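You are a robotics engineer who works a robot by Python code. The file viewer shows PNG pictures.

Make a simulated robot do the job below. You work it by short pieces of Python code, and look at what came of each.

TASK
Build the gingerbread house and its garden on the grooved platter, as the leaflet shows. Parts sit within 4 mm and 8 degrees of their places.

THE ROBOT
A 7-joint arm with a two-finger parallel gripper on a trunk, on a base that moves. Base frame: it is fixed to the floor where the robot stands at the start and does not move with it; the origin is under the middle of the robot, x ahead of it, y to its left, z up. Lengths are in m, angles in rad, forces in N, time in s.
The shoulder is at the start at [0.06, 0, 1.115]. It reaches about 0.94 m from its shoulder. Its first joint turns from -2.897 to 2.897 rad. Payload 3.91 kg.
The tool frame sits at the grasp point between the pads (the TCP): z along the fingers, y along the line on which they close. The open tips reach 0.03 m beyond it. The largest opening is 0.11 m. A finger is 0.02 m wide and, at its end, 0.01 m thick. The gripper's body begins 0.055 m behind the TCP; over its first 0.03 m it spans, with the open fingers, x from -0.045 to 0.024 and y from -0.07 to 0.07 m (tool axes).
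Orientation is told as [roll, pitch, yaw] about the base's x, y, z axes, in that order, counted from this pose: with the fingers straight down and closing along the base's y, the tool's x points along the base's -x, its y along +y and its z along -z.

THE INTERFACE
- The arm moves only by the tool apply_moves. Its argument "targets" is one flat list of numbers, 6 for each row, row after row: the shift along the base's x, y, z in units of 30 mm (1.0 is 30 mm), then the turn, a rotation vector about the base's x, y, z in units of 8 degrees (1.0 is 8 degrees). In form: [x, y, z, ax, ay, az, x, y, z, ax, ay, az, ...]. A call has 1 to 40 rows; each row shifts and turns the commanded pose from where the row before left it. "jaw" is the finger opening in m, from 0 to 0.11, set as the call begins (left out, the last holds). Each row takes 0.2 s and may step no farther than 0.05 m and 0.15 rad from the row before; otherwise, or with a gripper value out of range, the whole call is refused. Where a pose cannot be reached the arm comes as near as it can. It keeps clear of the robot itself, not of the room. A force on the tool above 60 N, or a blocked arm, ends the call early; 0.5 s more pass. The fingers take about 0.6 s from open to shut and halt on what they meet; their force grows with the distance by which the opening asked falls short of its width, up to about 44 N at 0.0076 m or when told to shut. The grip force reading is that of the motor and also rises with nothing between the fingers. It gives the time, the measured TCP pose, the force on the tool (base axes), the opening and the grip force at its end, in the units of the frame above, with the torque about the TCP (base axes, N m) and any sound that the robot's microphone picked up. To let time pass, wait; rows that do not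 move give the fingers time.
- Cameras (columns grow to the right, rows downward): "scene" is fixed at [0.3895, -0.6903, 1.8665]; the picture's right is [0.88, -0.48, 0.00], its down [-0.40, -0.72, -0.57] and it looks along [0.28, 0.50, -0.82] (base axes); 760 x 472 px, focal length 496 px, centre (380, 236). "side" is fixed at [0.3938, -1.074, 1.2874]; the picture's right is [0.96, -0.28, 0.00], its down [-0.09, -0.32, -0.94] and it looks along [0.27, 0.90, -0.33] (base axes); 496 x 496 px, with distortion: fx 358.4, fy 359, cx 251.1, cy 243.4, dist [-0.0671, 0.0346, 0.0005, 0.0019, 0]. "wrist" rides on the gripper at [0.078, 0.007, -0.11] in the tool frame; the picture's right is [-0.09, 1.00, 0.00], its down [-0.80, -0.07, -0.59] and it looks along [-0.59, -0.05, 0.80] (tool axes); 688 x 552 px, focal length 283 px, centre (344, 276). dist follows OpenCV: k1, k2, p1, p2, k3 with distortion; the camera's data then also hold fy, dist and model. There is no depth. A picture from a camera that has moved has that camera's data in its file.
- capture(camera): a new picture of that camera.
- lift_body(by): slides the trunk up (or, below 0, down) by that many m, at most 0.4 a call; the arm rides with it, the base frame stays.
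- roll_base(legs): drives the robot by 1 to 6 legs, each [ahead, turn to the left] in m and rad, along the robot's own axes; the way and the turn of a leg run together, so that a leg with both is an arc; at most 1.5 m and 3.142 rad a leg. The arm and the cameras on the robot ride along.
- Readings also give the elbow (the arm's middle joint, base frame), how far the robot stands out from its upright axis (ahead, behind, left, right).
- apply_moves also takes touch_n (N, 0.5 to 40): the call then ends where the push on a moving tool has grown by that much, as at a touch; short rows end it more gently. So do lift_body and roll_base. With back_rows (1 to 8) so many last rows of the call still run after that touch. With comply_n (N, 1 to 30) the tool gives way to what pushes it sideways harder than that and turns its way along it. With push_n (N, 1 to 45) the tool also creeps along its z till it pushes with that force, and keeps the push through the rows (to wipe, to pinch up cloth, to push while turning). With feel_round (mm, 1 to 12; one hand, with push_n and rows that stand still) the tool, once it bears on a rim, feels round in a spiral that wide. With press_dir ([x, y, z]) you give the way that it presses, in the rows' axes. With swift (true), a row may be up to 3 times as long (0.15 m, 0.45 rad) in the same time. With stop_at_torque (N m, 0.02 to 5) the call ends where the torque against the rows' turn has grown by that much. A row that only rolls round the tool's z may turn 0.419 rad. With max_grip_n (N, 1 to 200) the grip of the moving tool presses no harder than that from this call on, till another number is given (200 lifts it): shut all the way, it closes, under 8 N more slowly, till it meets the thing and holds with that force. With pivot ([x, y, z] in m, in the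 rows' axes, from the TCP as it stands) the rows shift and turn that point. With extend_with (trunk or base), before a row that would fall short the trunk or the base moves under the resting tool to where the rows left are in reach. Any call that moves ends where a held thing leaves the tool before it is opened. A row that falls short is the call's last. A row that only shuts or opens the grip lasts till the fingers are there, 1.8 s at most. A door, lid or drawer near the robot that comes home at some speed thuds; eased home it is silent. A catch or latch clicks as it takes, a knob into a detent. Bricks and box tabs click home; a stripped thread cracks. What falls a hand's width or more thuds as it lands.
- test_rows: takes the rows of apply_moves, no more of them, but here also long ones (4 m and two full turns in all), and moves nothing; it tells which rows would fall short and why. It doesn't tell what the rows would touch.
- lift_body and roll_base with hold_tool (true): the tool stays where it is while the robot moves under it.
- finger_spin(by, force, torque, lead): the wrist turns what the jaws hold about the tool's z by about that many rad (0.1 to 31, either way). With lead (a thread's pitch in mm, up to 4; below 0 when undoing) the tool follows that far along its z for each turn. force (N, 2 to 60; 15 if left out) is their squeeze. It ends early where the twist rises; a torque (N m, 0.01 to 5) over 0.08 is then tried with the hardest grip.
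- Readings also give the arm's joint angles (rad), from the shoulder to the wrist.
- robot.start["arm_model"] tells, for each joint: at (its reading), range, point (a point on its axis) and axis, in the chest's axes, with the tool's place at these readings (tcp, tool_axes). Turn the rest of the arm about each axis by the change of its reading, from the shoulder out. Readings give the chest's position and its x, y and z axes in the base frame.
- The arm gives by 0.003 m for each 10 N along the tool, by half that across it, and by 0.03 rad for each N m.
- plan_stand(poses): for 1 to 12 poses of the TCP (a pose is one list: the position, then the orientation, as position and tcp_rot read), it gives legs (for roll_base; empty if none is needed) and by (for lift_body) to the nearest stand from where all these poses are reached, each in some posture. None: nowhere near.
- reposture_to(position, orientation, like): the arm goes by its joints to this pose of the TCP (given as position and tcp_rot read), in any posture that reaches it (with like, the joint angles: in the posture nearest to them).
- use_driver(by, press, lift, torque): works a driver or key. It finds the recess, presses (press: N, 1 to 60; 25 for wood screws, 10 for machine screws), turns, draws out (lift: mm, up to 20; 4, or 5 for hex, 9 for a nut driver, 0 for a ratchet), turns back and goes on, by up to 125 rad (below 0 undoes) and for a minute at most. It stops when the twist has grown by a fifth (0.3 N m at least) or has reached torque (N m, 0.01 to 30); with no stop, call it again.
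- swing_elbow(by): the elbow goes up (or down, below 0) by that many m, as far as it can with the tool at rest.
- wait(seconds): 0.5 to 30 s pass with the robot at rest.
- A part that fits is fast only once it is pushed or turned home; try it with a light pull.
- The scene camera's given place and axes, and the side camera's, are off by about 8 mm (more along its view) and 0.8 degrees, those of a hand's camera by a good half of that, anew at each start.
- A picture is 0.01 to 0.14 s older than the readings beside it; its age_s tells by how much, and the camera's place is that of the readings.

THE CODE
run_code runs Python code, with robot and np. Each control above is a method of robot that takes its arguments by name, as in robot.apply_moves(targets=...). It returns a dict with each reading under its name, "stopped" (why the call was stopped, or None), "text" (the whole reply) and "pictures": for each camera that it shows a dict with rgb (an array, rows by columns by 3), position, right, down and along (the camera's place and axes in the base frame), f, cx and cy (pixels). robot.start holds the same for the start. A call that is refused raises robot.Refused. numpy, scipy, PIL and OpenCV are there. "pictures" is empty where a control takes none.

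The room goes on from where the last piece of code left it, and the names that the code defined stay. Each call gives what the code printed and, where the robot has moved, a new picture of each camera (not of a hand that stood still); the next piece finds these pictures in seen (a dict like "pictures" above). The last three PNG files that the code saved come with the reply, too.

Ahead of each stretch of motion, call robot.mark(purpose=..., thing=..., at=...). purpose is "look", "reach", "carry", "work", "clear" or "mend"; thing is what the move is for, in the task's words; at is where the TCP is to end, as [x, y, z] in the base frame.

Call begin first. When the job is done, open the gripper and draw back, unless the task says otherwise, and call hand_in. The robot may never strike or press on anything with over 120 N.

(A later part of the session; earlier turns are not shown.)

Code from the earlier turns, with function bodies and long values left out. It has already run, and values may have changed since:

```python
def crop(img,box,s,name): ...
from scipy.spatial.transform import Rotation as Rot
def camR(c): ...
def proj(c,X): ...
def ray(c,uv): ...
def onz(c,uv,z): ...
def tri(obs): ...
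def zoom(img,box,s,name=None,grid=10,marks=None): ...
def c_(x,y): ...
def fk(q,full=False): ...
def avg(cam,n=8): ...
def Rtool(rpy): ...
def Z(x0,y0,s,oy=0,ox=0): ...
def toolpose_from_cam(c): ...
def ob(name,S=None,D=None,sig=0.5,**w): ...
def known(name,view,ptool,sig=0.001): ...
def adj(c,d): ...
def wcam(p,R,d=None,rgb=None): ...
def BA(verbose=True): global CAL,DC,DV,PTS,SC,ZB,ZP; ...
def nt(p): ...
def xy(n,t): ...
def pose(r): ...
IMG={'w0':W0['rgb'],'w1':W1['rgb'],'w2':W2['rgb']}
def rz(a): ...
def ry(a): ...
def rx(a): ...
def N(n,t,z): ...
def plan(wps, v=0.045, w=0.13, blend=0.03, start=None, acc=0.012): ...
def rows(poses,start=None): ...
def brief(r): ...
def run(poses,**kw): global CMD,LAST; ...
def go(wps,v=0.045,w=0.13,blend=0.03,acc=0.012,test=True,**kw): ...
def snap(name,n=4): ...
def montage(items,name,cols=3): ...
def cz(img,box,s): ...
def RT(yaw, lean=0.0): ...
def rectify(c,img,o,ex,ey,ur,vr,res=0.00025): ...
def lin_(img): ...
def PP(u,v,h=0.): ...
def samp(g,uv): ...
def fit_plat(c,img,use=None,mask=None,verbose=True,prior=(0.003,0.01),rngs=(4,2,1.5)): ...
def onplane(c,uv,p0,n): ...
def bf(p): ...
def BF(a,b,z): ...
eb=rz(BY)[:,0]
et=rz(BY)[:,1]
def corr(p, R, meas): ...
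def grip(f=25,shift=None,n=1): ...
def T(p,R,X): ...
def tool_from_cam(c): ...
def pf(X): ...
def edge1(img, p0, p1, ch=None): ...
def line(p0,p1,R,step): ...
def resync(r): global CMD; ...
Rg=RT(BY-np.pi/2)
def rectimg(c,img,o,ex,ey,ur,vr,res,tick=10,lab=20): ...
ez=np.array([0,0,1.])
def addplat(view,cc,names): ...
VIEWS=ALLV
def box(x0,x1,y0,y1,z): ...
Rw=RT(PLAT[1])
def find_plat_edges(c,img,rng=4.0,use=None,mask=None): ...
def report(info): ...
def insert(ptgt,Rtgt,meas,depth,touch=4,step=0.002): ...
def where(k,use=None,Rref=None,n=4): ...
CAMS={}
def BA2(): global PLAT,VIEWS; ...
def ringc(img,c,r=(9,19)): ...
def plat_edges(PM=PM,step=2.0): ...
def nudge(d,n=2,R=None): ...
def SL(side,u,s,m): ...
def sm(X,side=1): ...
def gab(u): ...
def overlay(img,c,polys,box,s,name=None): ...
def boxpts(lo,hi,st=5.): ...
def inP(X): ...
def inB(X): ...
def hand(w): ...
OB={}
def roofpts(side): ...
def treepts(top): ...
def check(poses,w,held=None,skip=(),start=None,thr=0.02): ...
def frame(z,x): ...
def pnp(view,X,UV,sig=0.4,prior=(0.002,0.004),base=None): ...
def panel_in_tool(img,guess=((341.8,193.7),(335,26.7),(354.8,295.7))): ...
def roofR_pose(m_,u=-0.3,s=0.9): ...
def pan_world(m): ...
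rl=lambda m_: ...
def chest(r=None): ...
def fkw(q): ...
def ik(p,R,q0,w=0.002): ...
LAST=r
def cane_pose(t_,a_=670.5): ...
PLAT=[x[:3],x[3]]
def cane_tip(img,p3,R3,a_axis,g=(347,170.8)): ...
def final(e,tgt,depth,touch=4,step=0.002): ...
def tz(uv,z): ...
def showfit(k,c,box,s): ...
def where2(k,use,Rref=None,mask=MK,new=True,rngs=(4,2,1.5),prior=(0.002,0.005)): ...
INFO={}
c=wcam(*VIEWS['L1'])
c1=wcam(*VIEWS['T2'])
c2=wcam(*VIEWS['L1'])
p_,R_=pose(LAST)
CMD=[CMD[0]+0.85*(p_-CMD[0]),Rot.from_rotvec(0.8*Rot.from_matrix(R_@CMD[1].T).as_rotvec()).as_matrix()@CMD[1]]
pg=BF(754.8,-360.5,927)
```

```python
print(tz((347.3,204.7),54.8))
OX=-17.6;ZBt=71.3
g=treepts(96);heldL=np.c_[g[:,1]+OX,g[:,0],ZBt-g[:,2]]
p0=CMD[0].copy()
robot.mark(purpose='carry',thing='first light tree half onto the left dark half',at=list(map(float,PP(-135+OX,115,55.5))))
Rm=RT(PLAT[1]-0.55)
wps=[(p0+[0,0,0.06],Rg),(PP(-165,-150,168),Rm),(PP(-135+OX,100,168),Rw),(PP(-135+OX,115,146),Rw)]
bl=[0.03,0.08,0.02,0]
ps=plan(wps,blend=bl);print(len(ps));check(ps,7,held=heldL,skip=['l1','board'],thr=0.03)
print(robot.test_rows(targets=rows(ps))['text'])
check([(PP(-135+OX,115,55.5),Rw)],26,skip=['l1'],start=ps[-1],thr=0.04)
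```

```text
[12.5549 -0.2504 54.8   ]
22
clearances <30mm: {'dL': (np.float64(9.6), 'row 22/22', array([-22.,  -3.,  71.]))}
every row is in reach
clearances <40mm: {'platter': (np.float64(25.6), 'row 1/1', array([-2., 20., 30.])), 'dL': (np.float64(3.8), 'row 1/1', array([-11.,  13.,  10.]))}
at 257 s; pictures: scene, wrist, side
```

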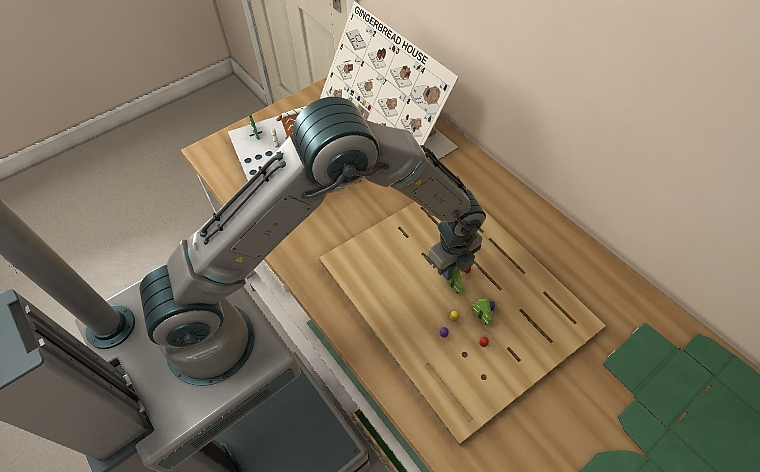

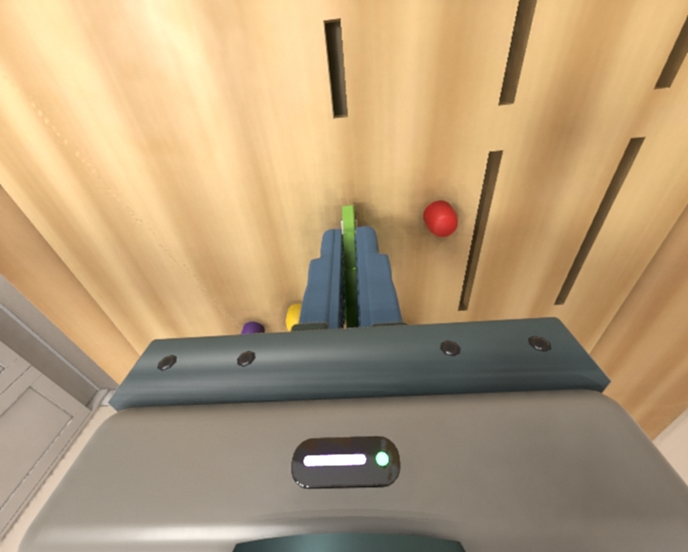

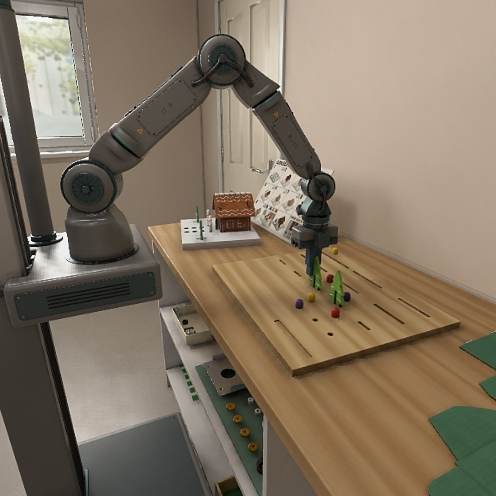

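```python
r=go(wps,blend=bl)
del OB['l1']
MK2=np.zeros((552,688),bool);MK2[195:335,333:359]=True;MK2[220:335,312:385]=True;MK2[250:335,296:404]=True
m=where2('L1h',['xL','eL','L1','L2','L3','R1','R2','R3'],Rw,mask=MK2)
e=pf(T(*m,[[OX,0,ZBt]]))[0];print('foot',e,'reading',pf(VIEWS['L1h'][0]))
zoom(IMG['L1h'],(150,100,688,335),3,'a.png',marks=INFO['L1h'][1])
zoom(IMG['L1h'],(290,170,410,290),8,'b.png')
```

```text
t 262.0 p [0.5617 0.3929 1.0222] rpy [-0.002, -0.001, -0.081] F [0.2, 0.2, 0.2] T [-0.01, 0.01, 0.0] w 0.0062 40.1 err [1.1767 0.272  0.8991] [-0.0021 -0.0008 -0.0009] q [-0.817, 1.016, 0.351, 0.976, -0.321, 1.197, 1.365] stop None
L1h n 247 ['L1', 'L2', 'L3', 'R1', 'R2', 'R3', 'eL', 'xL'] mad 0.06 d [ 0.7225  0.2897 -0.0303] bias -0.5 tool in platter [-150.9154  115.5943  146.7549] [-0.0019  0.0006 -0.0024]
foot [-133.3463  115.408    75.4475] reading [[-151.4488  115.3651  146.8991]]
at 262 s; pictures: scene, wrist, side, a.png, b.png
```

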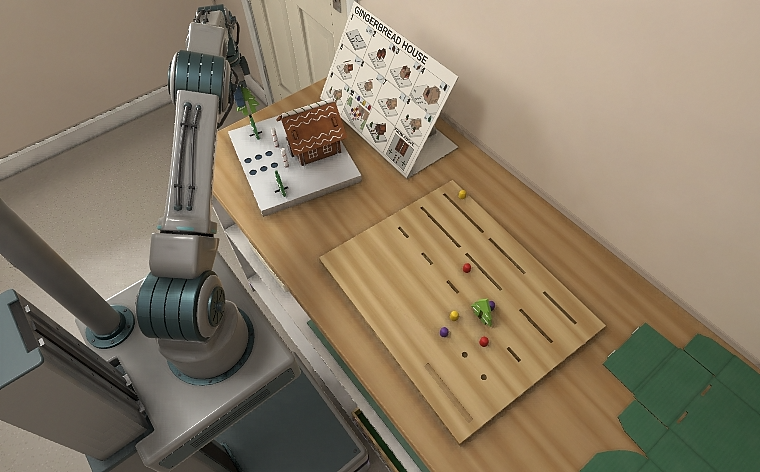

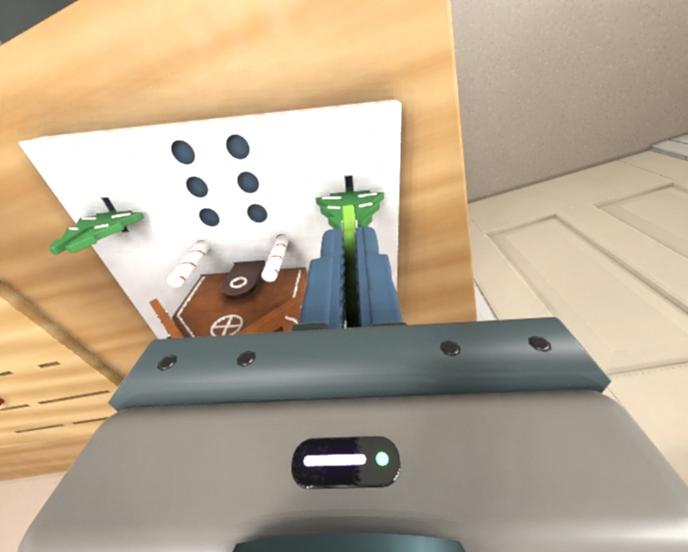

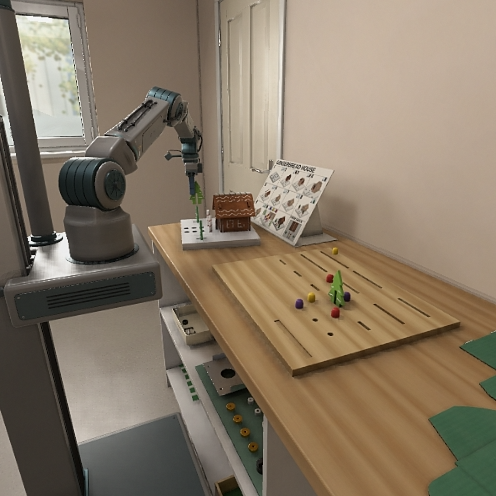

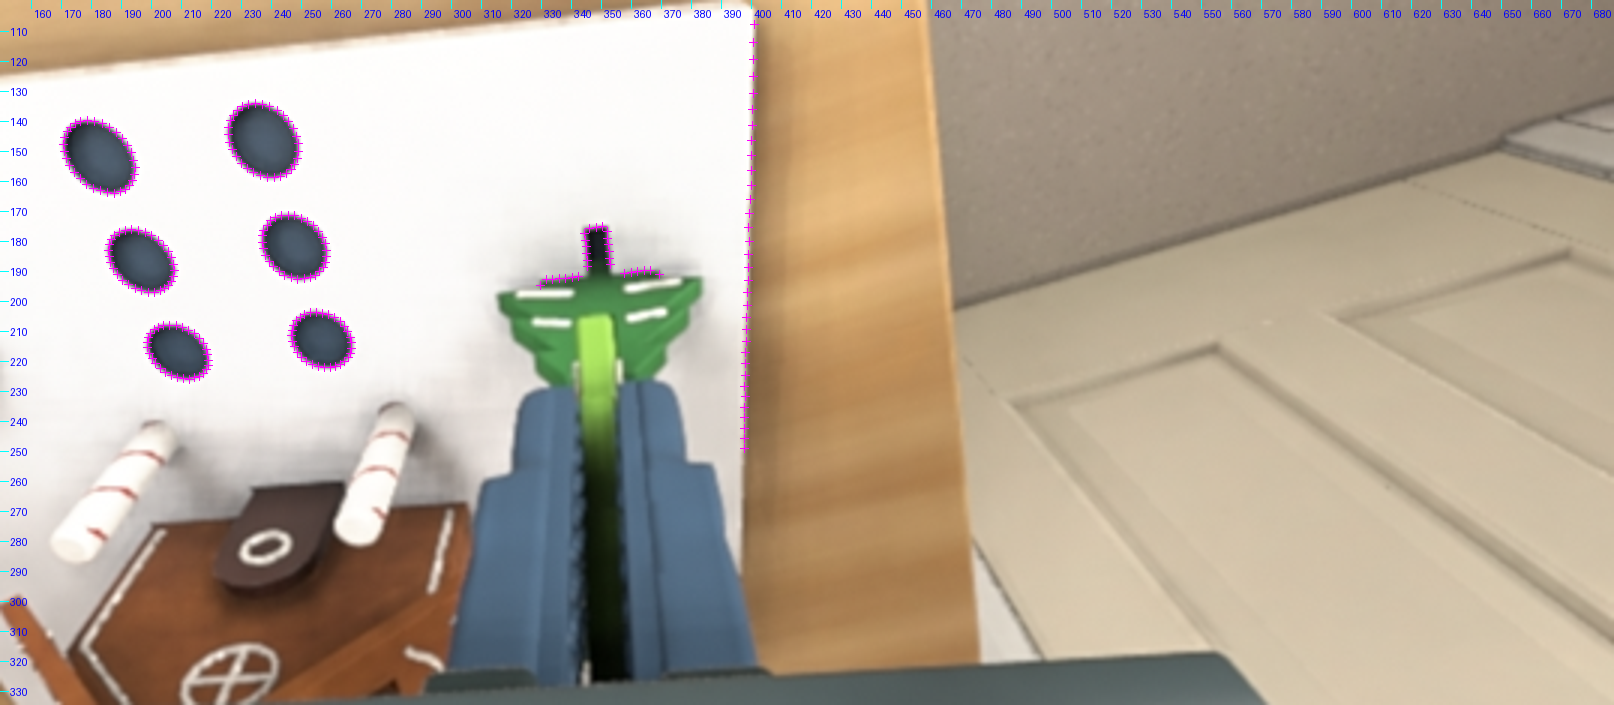

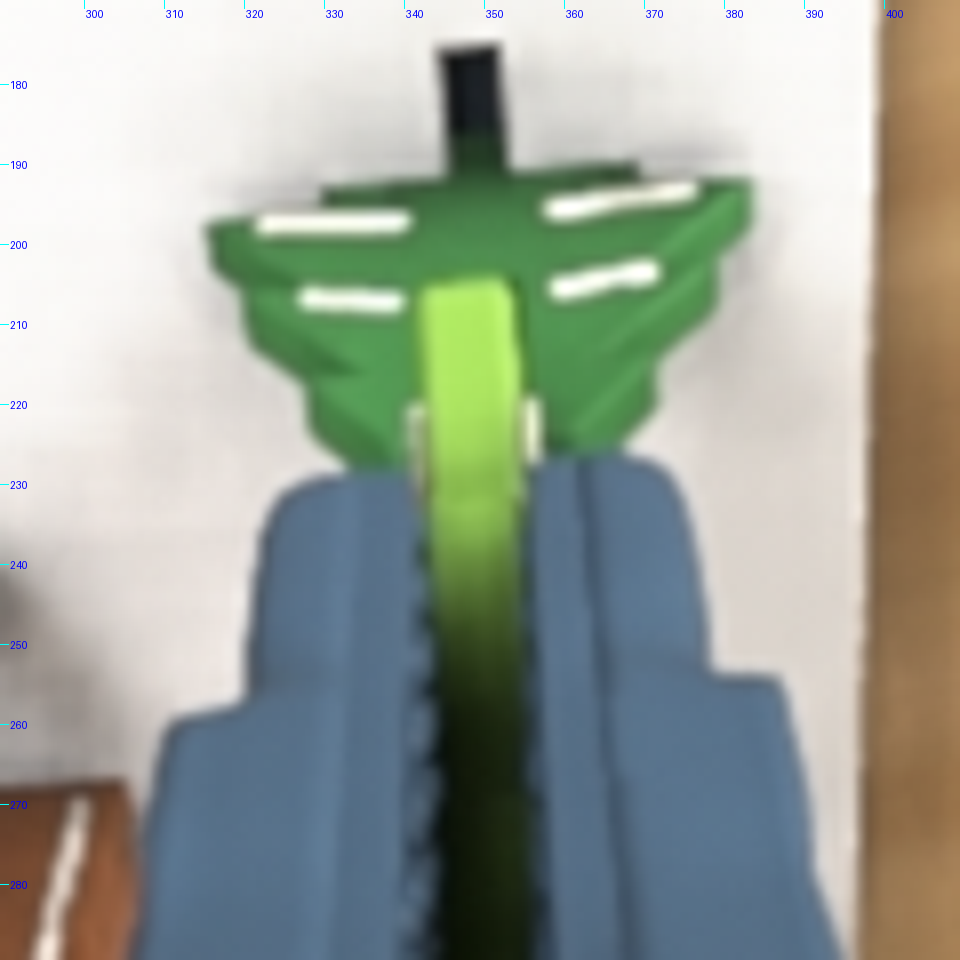

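```python
cc=CAMS['L1h']
for uv in [(315.2,197.6),(383.5,191.9)]: print([pf(onz(cc,uv,PLAT[0][2]+h/1000))[0] for h in(0.5,5)])
d=rz(PLAT[1])@np.array([-1.4,-0.3,-6])/1000;p1=CMD[0]+d
r=run(line(CMD[0],p1,CMD[1],0.003)+line(p1,p1-[0,0,0.036],CMD[1],0.005),touch_n=3)
m=where2('L1i',['eL','L1','L2','L3','R1','R2','R3'],Rw,mask=MK2)
e=pf(T(*m,[[OX,0,ZBt]]))[0];print('foot',e,'reading',pf(VIEWS['L1i'][0]))
zoom(IMG['L1i'],(290,170,410,290),8,'b.png')
```

```text
[array([-135.5136,   82.7213,    0.5   ]), array([-137.1907,   83.402 ,    5.    ])]
[array([-135.3576,  146.0081,    0.5   ]), array([-137.0374,  145.572 ,    5.    ])]
t 264.6 p [0.562  0.3939 0.9774] rpy [-0.002, -0.001, -0.081] F [-0.7, -0.3, -0.6] T [0.0, 0.01, -0.01] w 0.0062 39.7 err [ 2.8962  1.4592 -1.9009] [-0.0021 -0.0008 -0.0009] q [-0.822, 1.07, 0.333, 0.995, -0.326, 1.124, 1.37] stop None
L1i n 212 ['L1', 'L2', 'L3', 'R1', 'R2', 'R3', 'eL'] mad 0.06 d [ 0.1211 -0.1315  0.372 ] bias -0.58 tool in platter [-151.0725  116.2337  102.4917] [-0.0026 -0.001  -0.0006]
foot [-133.3852  116.0433   31.2135] reading [[-151.2296  116.3859  102.0991]]
at 265 s; pictures: scene, wrist, side, b.png
```

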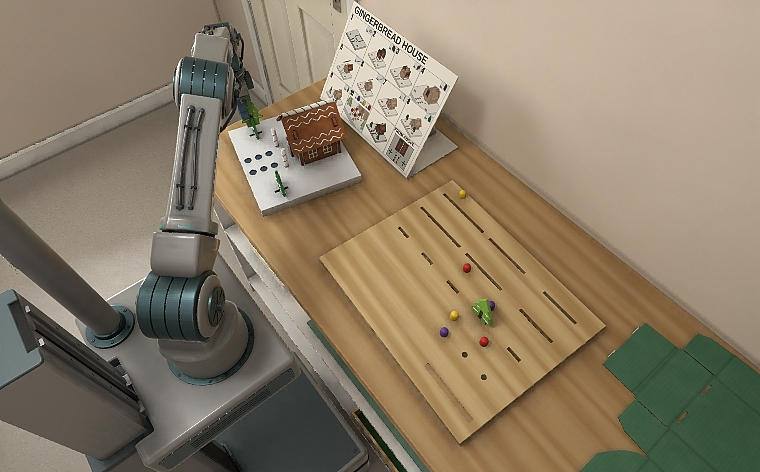

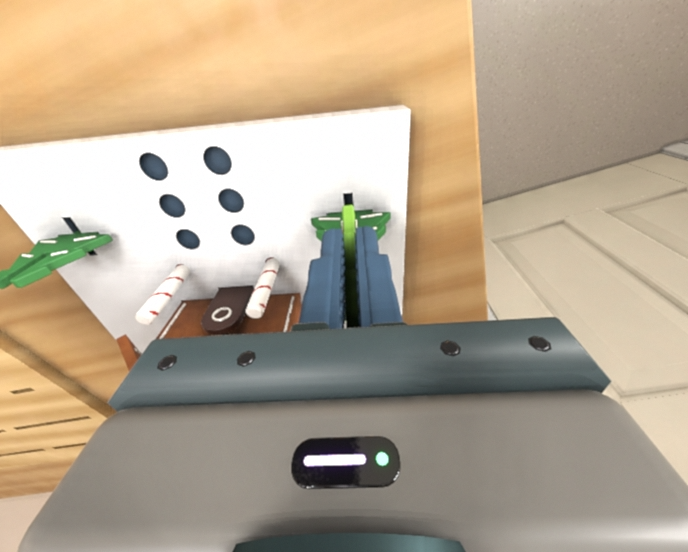

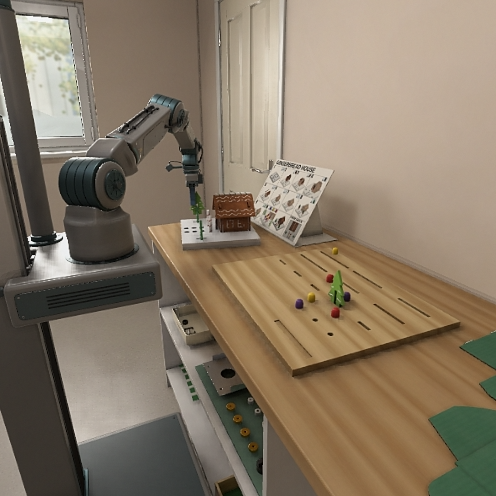

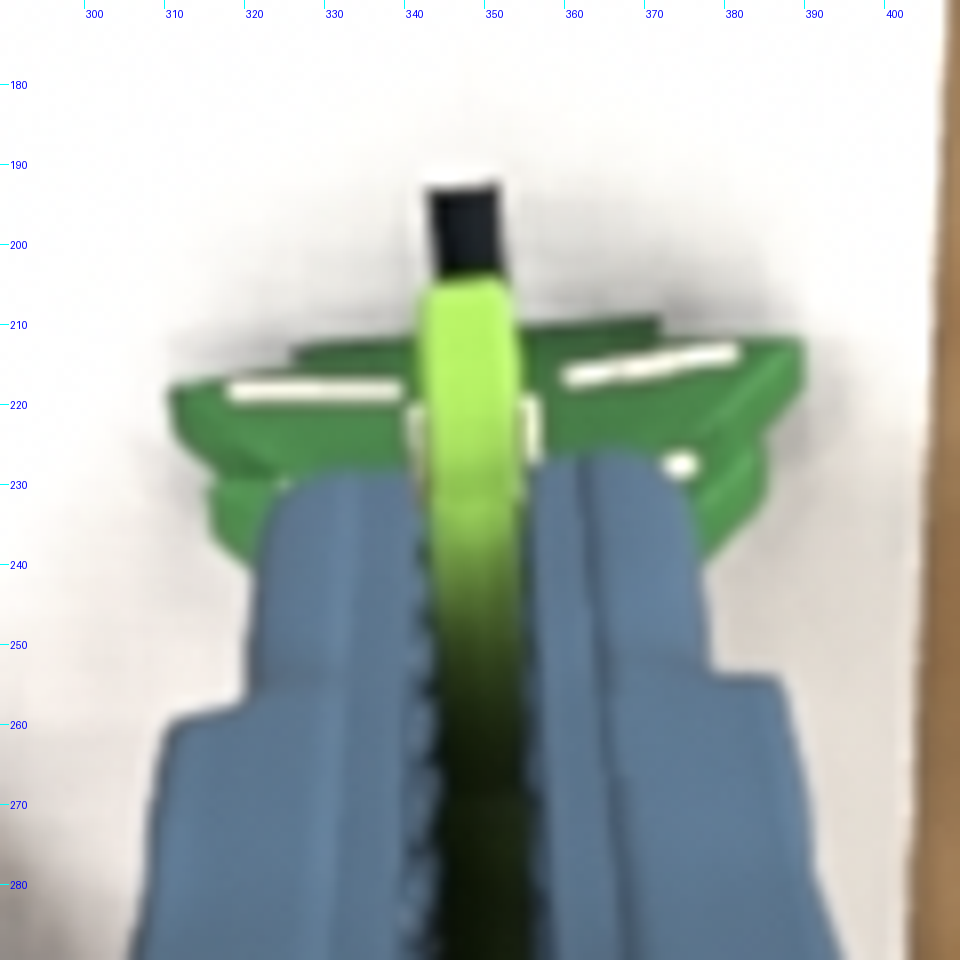

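```python
OX=-17.5
r=nudge([-1.5,-1.3,0],2)
m=where2('L1j',['eL','L1','L2','L3','R1','R2','R3'],Rw,mask=MK2)
e=pf(T(*m,[[OX,0,ZBt]]))[0];print('foot',e,'reading',pf(VIEWS['L1j'][0]))
```

```text
t 265.2 p [0.5601 0.3929 0.9784] rpy [-0.002, -0.003, -0.082] F [-0.7, 0.3, -0.1] T [0.02, -0.02, -0.01] w 0.0062 40.0 err [ 2.5953  1.6352 -0.9009] [-0.0022 -0.0028 -0.0019] q [-0.822, 1.063, 0.333, 1.009, -0.326, 1.115, 1.375] stop None
L1j n 221 ['L1', 'L2', 'L3', 'R1', 'R2', 'R3', 'eL'] mad 0.07 d [ 0.3739 -0.7029 -0.1744] bias -0.53 tool in platter [-152.8042  114.7437  102.7762] [-0.0013 -0.0011 -0.0007]
foot [-135.2192  114.6394   31.4972] reading [[-153.0436  115.2373  103.0991]]
at 265 s; pictures: scene, wrist, side
```

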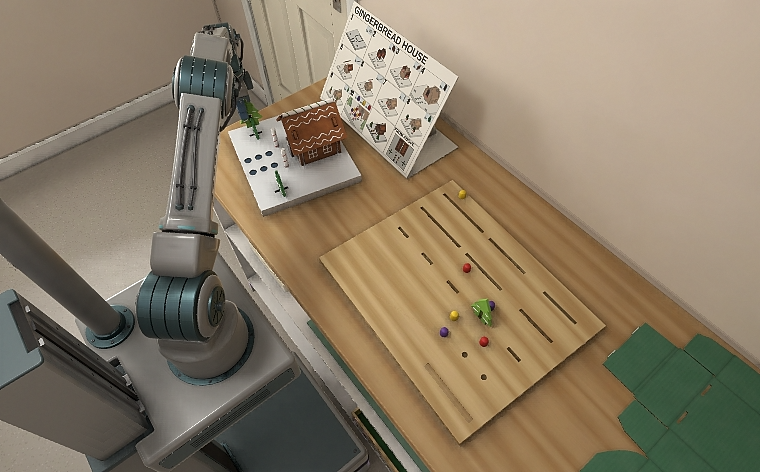

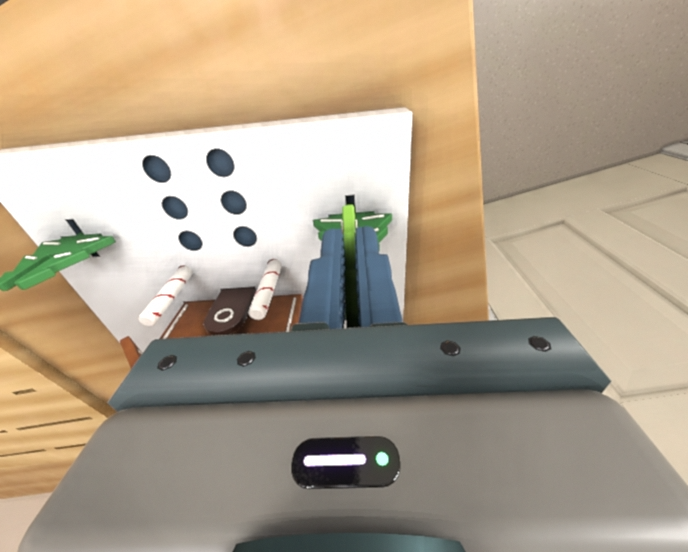

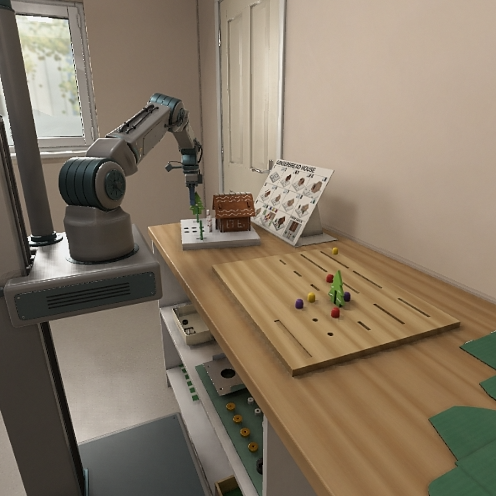

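```python
p1=CMD[0]+rz(PLAT[1])@np.array([0.1,0.1,-0.5])/1000
r=run([(p1,CMD[1])]+line(p1,p1-[0,0,0.050],CMD[1],0.003),touch_n=3.5)
m=where2('L1k',['eL','L1','L2','L3','R1','R2','R3'],Rw,mask=MK2)
e=pf(T(*m,[[OX,0,ZBt]]))[0];print('foot',e,'reading',pf(VIEWS['L1k'][0]))
zoom(IMG['L1k'],(290,170,410,290),8,'b.png')
```

```text
t 269.6 p [0.5617 0.3927 0.9313] rpy [-0.002, -0.003, -0.082] F [0.1, -0.2, 0.6] T [-0.03, 0.01, 0.02] w 0.0062 39.8 err [0. 0. 0.] [0. 0. 0.] q [-0.819, 1.138, 0.344, 1.004, -0.363, 1.052, 1.391] stop stopped in row 18: the force on the tool changed by as much as was asked; the commanded pose now lies on the row's line, as far along as the tool got
   ["stopped in row 18: the force on the tool changed by as much as was asked; the commanded pose now lies on the row's line, as far along as the tool got"]
L1k n 221 ['L1', 'L2', 'L3', 'R1', 'R2', 'R3', 'eL'] mad 0.07 d [-0.1286  0.2397 -0.9388] bias -0.46 tool in platter [-151.788   115.4601   54.9038] [-0.002  -0.0009 -0.0012]
foot [-134.2136  115.2994  -16.3777] reading [[-151.4328  115.1657   55.9991]]
at 270 s; pictures: scene, wrist, side, b.png
```

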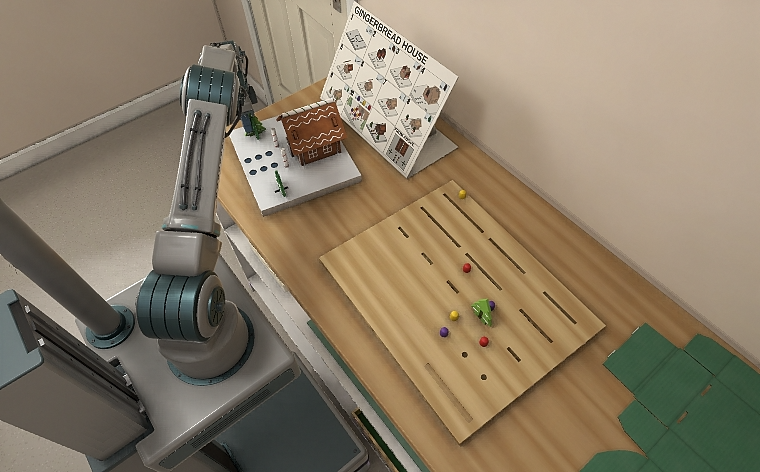

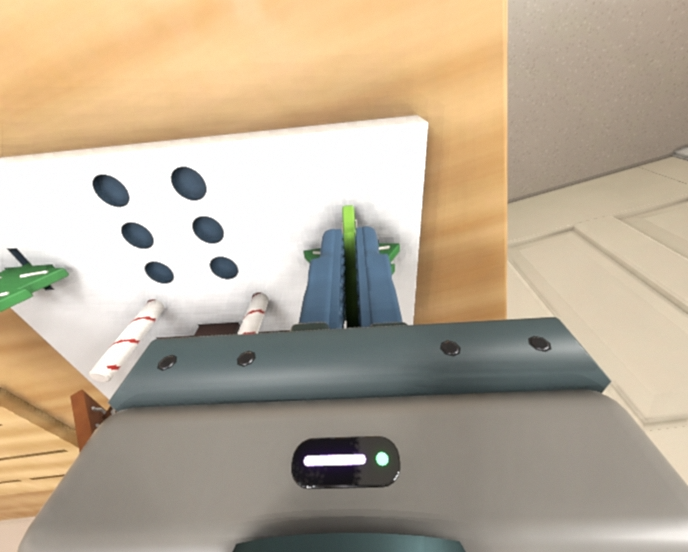

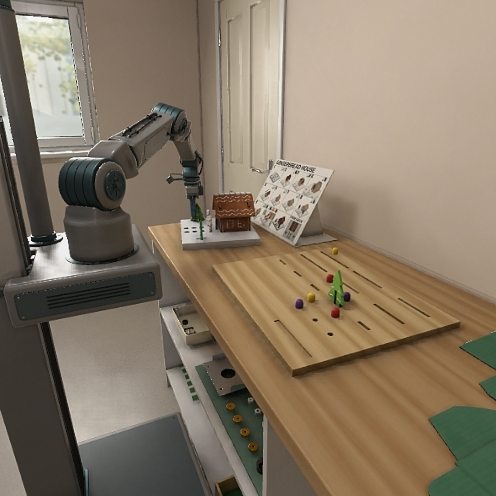

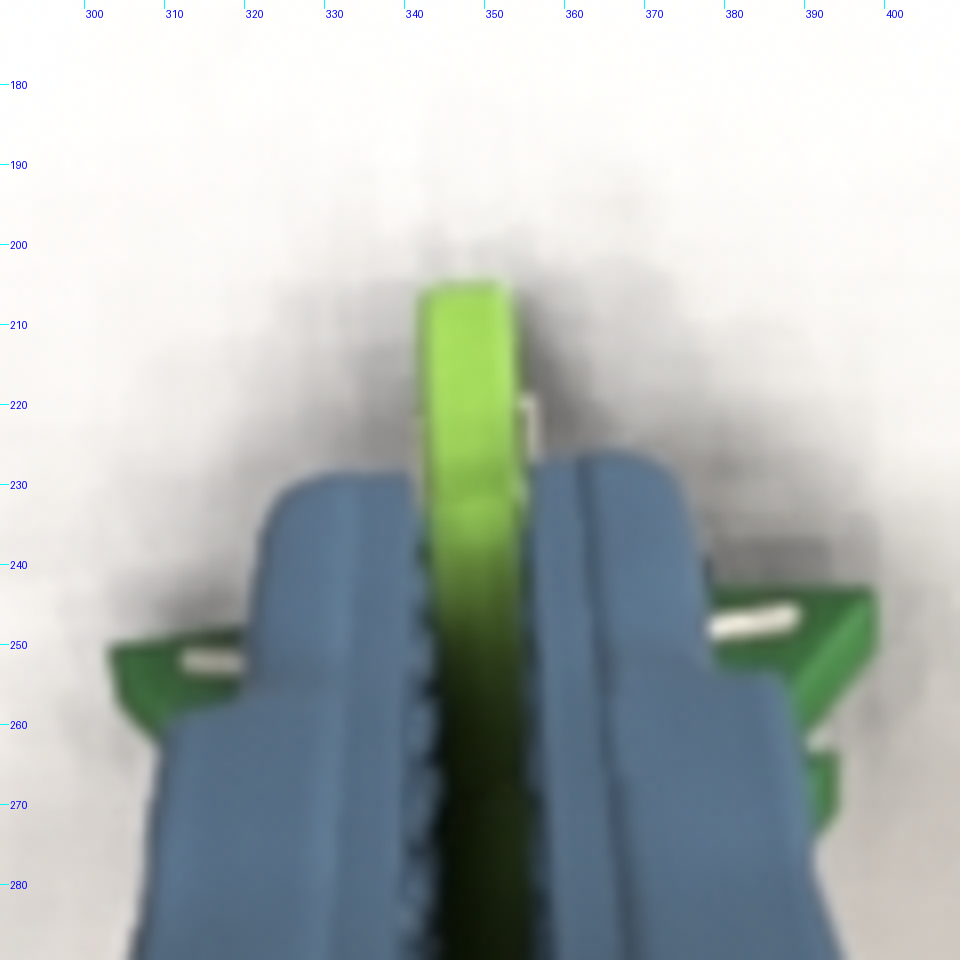

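```python
p0=CMD[0].copy()
pu=p0+rz(PLAT[1])@np.array([-0.006,0,0.08])
robot.mark(purpose='clear',thing='left tree',at=list(map(float,pu)))
r=run([(CMD[0],CMD[1])]*2,jaw=0.026)
snap('L1m')
g=treepts(96);OB['lL']=inP(np.c_[g[:,1]-135,g[:,0]+115,g[:,2]-15.7])
ph=BF(755.3,-454.5,985)
robot.mark(purpose='reach',thing='second light tree half',at=list(map(float,BF(755.3,-454.5,927))))
wps=[(pu,CMD[1]),(PP(-160,-130,140),Rm),(ph+[0,0,0.025],Rg),(ph,Rg)]
bl=[0.025,0.08,0.02,0]
ps=plan(wps,blend=bl);print(len(ps));check(ps,26,thr=0.025)
r=go(wps,blend=bl)
snap('L2');c=wcam(*VIEWS['L2']);print(bf(VIEWS['L2'][0]))
montage([zoom(IMG['L1m'],(300,135,400,335),6),zoom(IMG['L2'],(300,135,400,335),6)],'a.png',2)
```

```text
t 270.3 p [0.5612 0.3922 0.931 ] rpy [-0.002, -0.003, -0.082] F [-0.4, 0.4, -0.2] T [0.04, 0.02, 0.0] w 0.0261 0.0 err [-0.5 -0.5 -0.3] [0. 0. 0.] q [-0.817, 1.136, 0.344, 1.009, -0.363, 1.051, 1.391] stop None
   ['mean force: [0.2, 0.0, 0.15]']
25
clearances <25mm: {'l2': (np.float64(11.9), 'row 25/25', array([-10.,  13.,  30.])), 'dL': (np.float64(2.9), 'row 1/25', array([-11.,  13.,  10.])), 'lL': (np.float64(9.9), 'row 1/25', array([  2., -13.,  26.]))}
t 275.8 p [ 0.7962 -0.3782  0.9842] rpy [0.002, 0.006, -1.474] F [-0.7, 0.5, 0.1] T [0.0, -0.02, 0.01] w 0.0261 0.2 err [-0.3237 -0.5781 -0.8   ] [ 0.0062 -0.0014 -0.0022] q [0.438, 0.712, -0.026, 1.662, 0.033, 0.77, 1.148] stop None
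[ 754.9207 -455.0432  984.2   ]
at 276 s; pictures: scene, wrist, side, a.png
```

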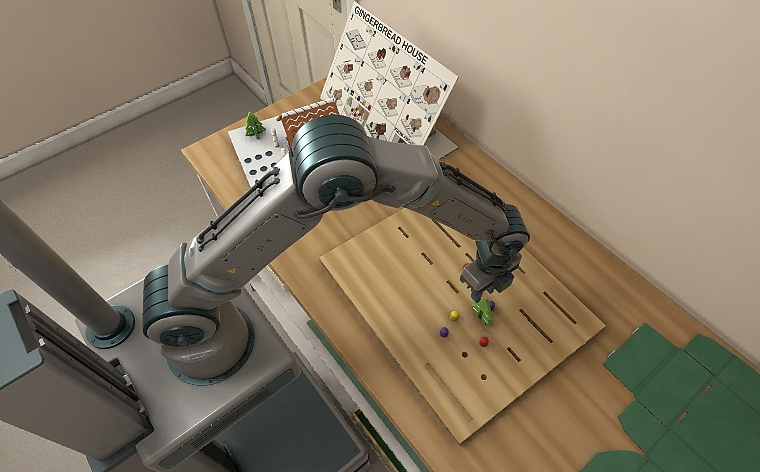

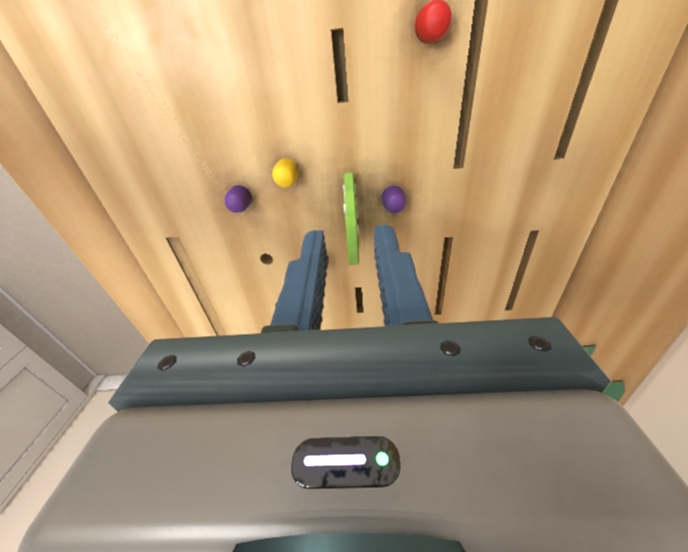

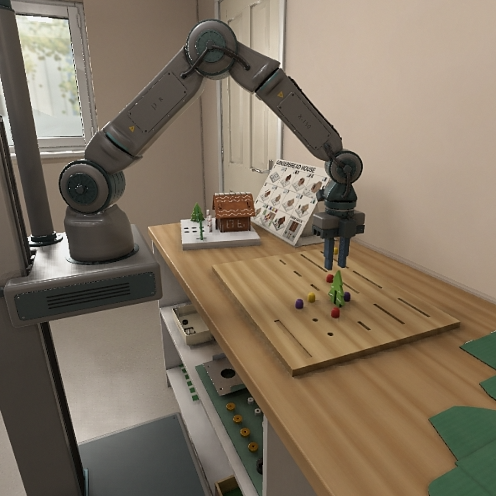

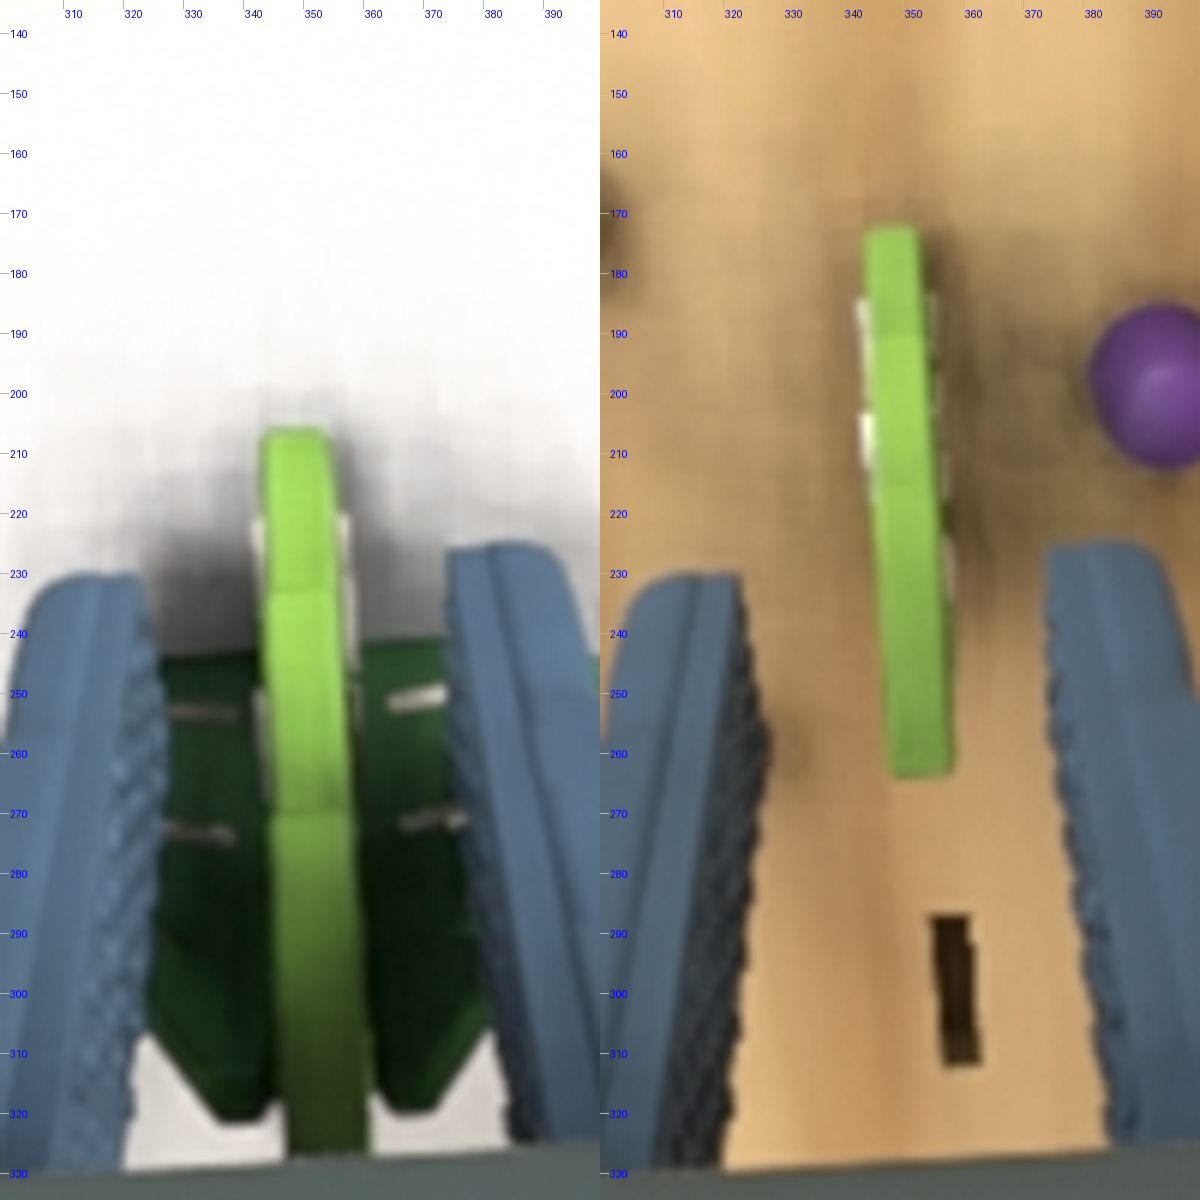

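```python
A=[bf(onz(c,uv,z)) for uv,z in [((348,171.7),.872),((349,190.5),.8925),((350.2,215),.9145),((352.8,263.9),.952)]]
print(A)
tc=np.mean([A[0][1]-30.3,A[3][1]+0.7]);ac=np.mean([a[0] for a in A]);print(tc,ac)
p_,R_=pose(LAST)
CMD=[CMD[0]+0.5*(p_-CMD[0]),Rot.from_rotvec(0.6*Rot.from_matrix(R_@CMD[1].T).as_rotvec()).as_matrix()@CMD[1]]
pg=BF(ac,tc+16.8,927)
check(plan([(pg,Rg)]),26,skip=['l2'])
r=go([(pg,Rg)],v=0.02,acc=0.008)
snap('L2b');print(bf(VIEWS['L2b'][0]))
img=IMG['L2b'];tp=edge1(img,(346.5,197),(347.3,213));l=edge1(img,(335,212),(346,212));r_=edge1(img,(348,212),(358,212))
print(tp,l,r_,tz(tp,54.8),tz((l+r_)/2,49))
zoom(IMG['L2b'],(310,180,390,335),6,'a.png')
```

```text
[array([ 755.6976, -439.1521,  872.    ]), array([ 755.7268, -446.532 ,  892.5   ]), array([ 755.6543, -455.6332,  914.5   ]), array([ 755.6793, -470.3662,  952.    ])]
-469.5591265190683 755.6895073578876
clearances <20mm: {'purple2': (np.float64(12.2), 'row 5/5', array([-10.,  23.,  30.])), 'yellow1': (np.float64(19.9), 'row 5/5', array([ 10., -23.,  30.]))}
t 277.4 p [ 0.7953 -0.3754  0.9277] rpy [-0.001, -0.002, -1.475] F [-0.4, 0.8, -0.5] T [-0.03, 0.0, -0.03] w 0.0261 0.0 err [-1.4392  0.4511  0.7   ] [-0.0021  0.0008 -0.0032] q [0.421, 0.813, -0.035, 1.672, 0.038, 0.66, 1.154] stop None
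[ 754.3019 -452.168   927.7   ]
[347.0254 207.5077] [344.3207 212.    ] [355.4543 212.    ] [10.7812 -0.5653 54.8   ] [10.2757  1.1005 49.    ]
at 277 s; pictures: scene, wrist, side, a.png
```

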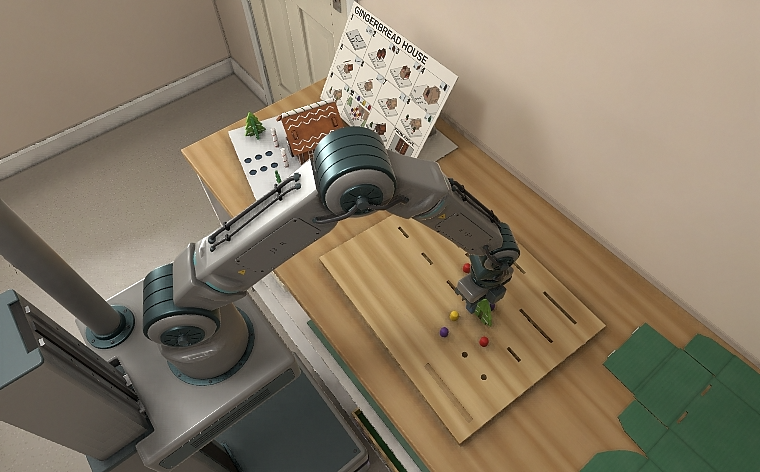

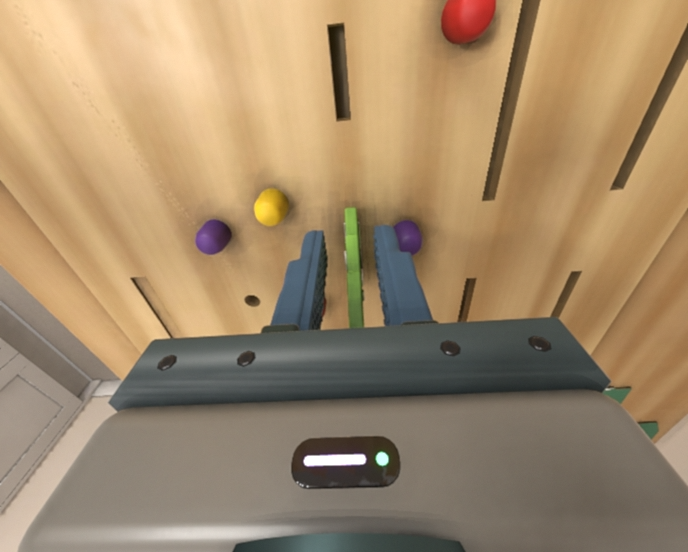

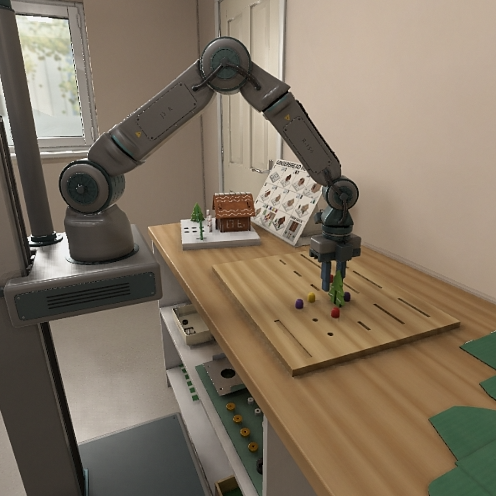

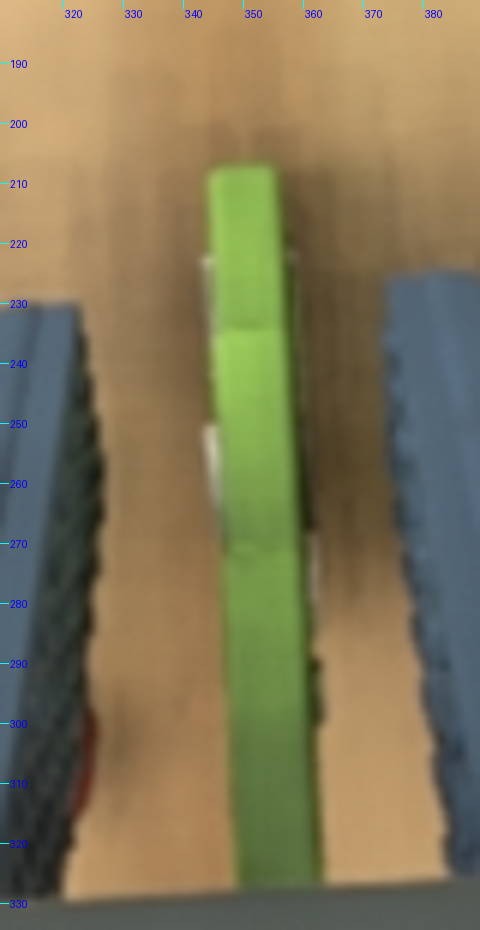

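```python
r=grip(25,shift=eb*0.0009-et*0.002-ez*0.0005)
snap('L2c');print(bf(VIEWS['L2c'][0]))
for k in('L1c','L2c'):
    img=IMG[k];tp=edge1(img,(347,197),(347.8,213));l=edge1(img,(335,212),(346,212));r_=edge1(img,(348,212),(358,212))
    print(tp,l,r_,tz(tp,VIEWS[k][0][2]*1000-872),tz((l+r_)/2,49))
montage([zoom(IMG[k],(310,180,390,335),6) for k in('L1c','L2c')],'a.png',2)
```

```text
t 278.1 p [ 0.7971 -0.378   0.9249] rpy [-0.003, -0.001, -1.468] F [-0.7, 0.0, 0.4] T [0.01, -0.02, 0.01] w 0.011 0.1 err [-0.7325 -0.2477 -1.6   ] [-0.0013  0.0029  0.0038] q [0.426, 0.819, -0.035, 1.662, 0.037, 0.665, 1.145] stop None
[ 755.8361 -454.9332  924.9   ]
[347.4171 205.3424] [341.7755 212.    ] [353.2484 212.    ] [12.1417 -0.2134 54.8   ] [10.3962 -0.3042 49.    ]
[347.3656 204.3112] [342.0714 212.    ] [353.2638 212.    ] [13.5746 -0.127  52.9   ] [10.3883 -0.2121 49.    ]
at 278 s; pictures: scene, wrist, side, a.png
```

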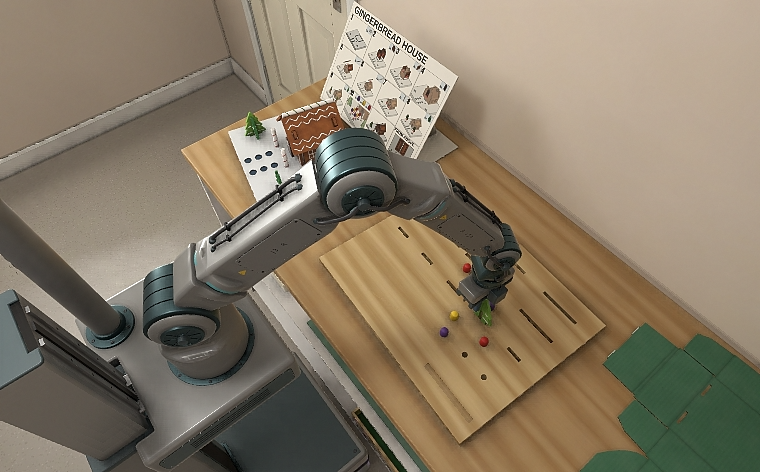

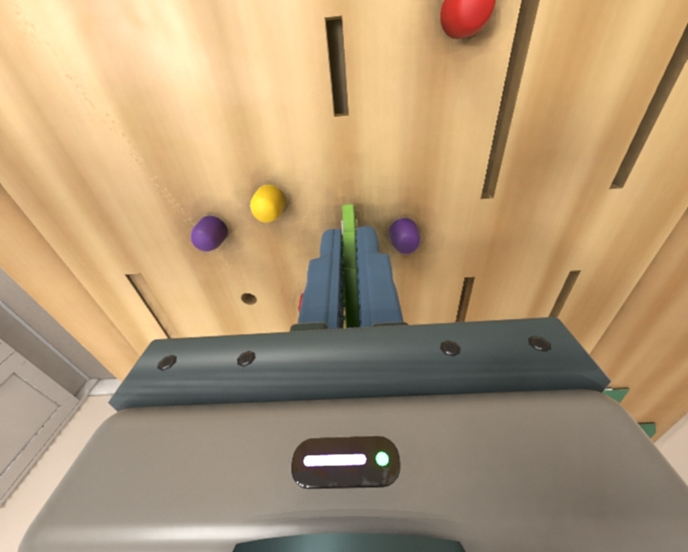

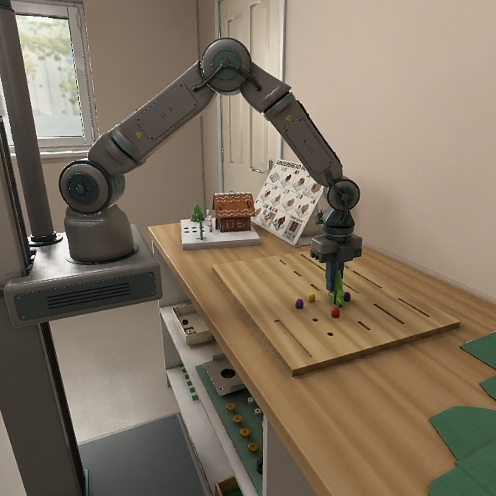

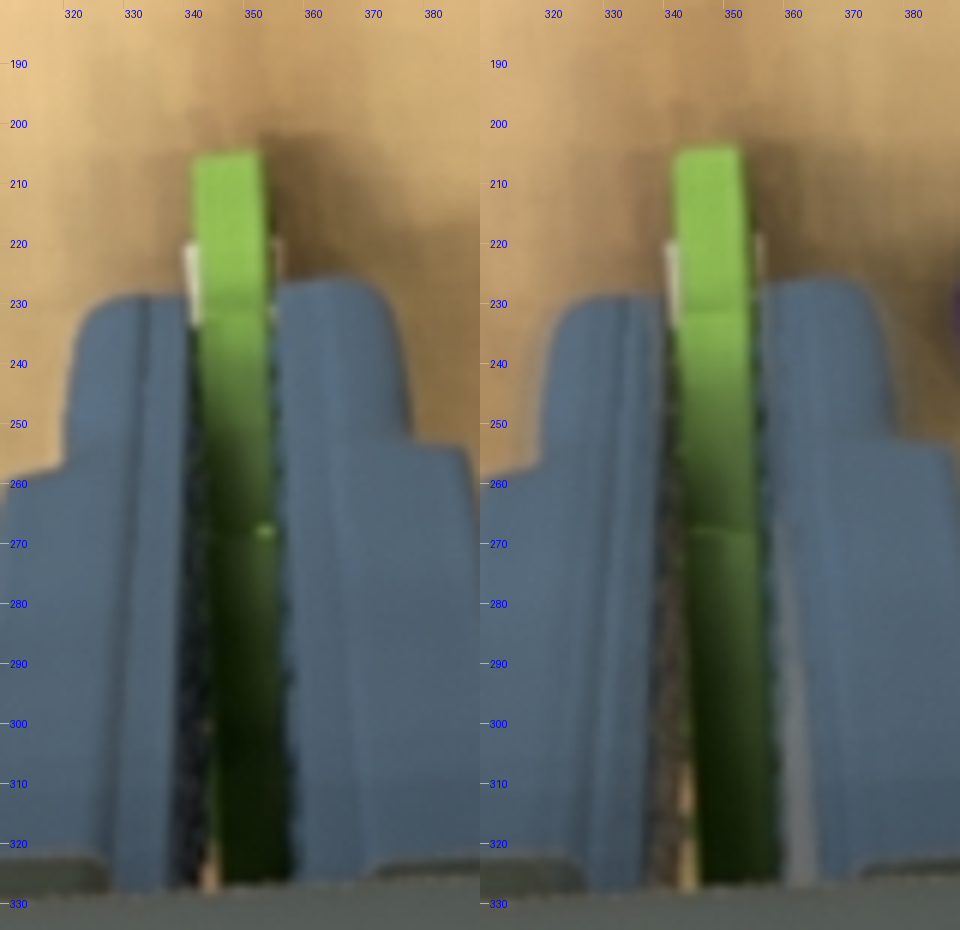

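```python
r=robot.capture(camera='wrist');print({k:r[k] for k in r if k in('width','finger_force','position','contact_force','time_s')})
snap('L2c')
for k in('L1c','L2c'):
    img=IMG[k];tp=edge1(img,(347,197),(347.8,213));l=edge1(img,(335,212),(346,212));r_=edge1(img,(348,212),(358,212))
    print(tp,l,r_,tz(tp,VIEWS[k][0][2]*1000-872),tz((l+r_)/2,49))
montage([zoom(IMG[k],(310,180,390,335),6) for k in('L1c','L2c')],'a.png',2)
```

```text
{}
[347.4171 205.3424] [341.7755 212.    ] [353.2484 212.    ] [12.1417 -0.2134 54.8   ] [10.3962 -0.3042 49.    ]
[347.3676 204.3515] [342.0569 212.    ] [353.236 212.   ] [13.5494 -0.1278 52.9   ] [10.3894 -0.2247 49.    ]
at 278 s; pictures: a.png
```

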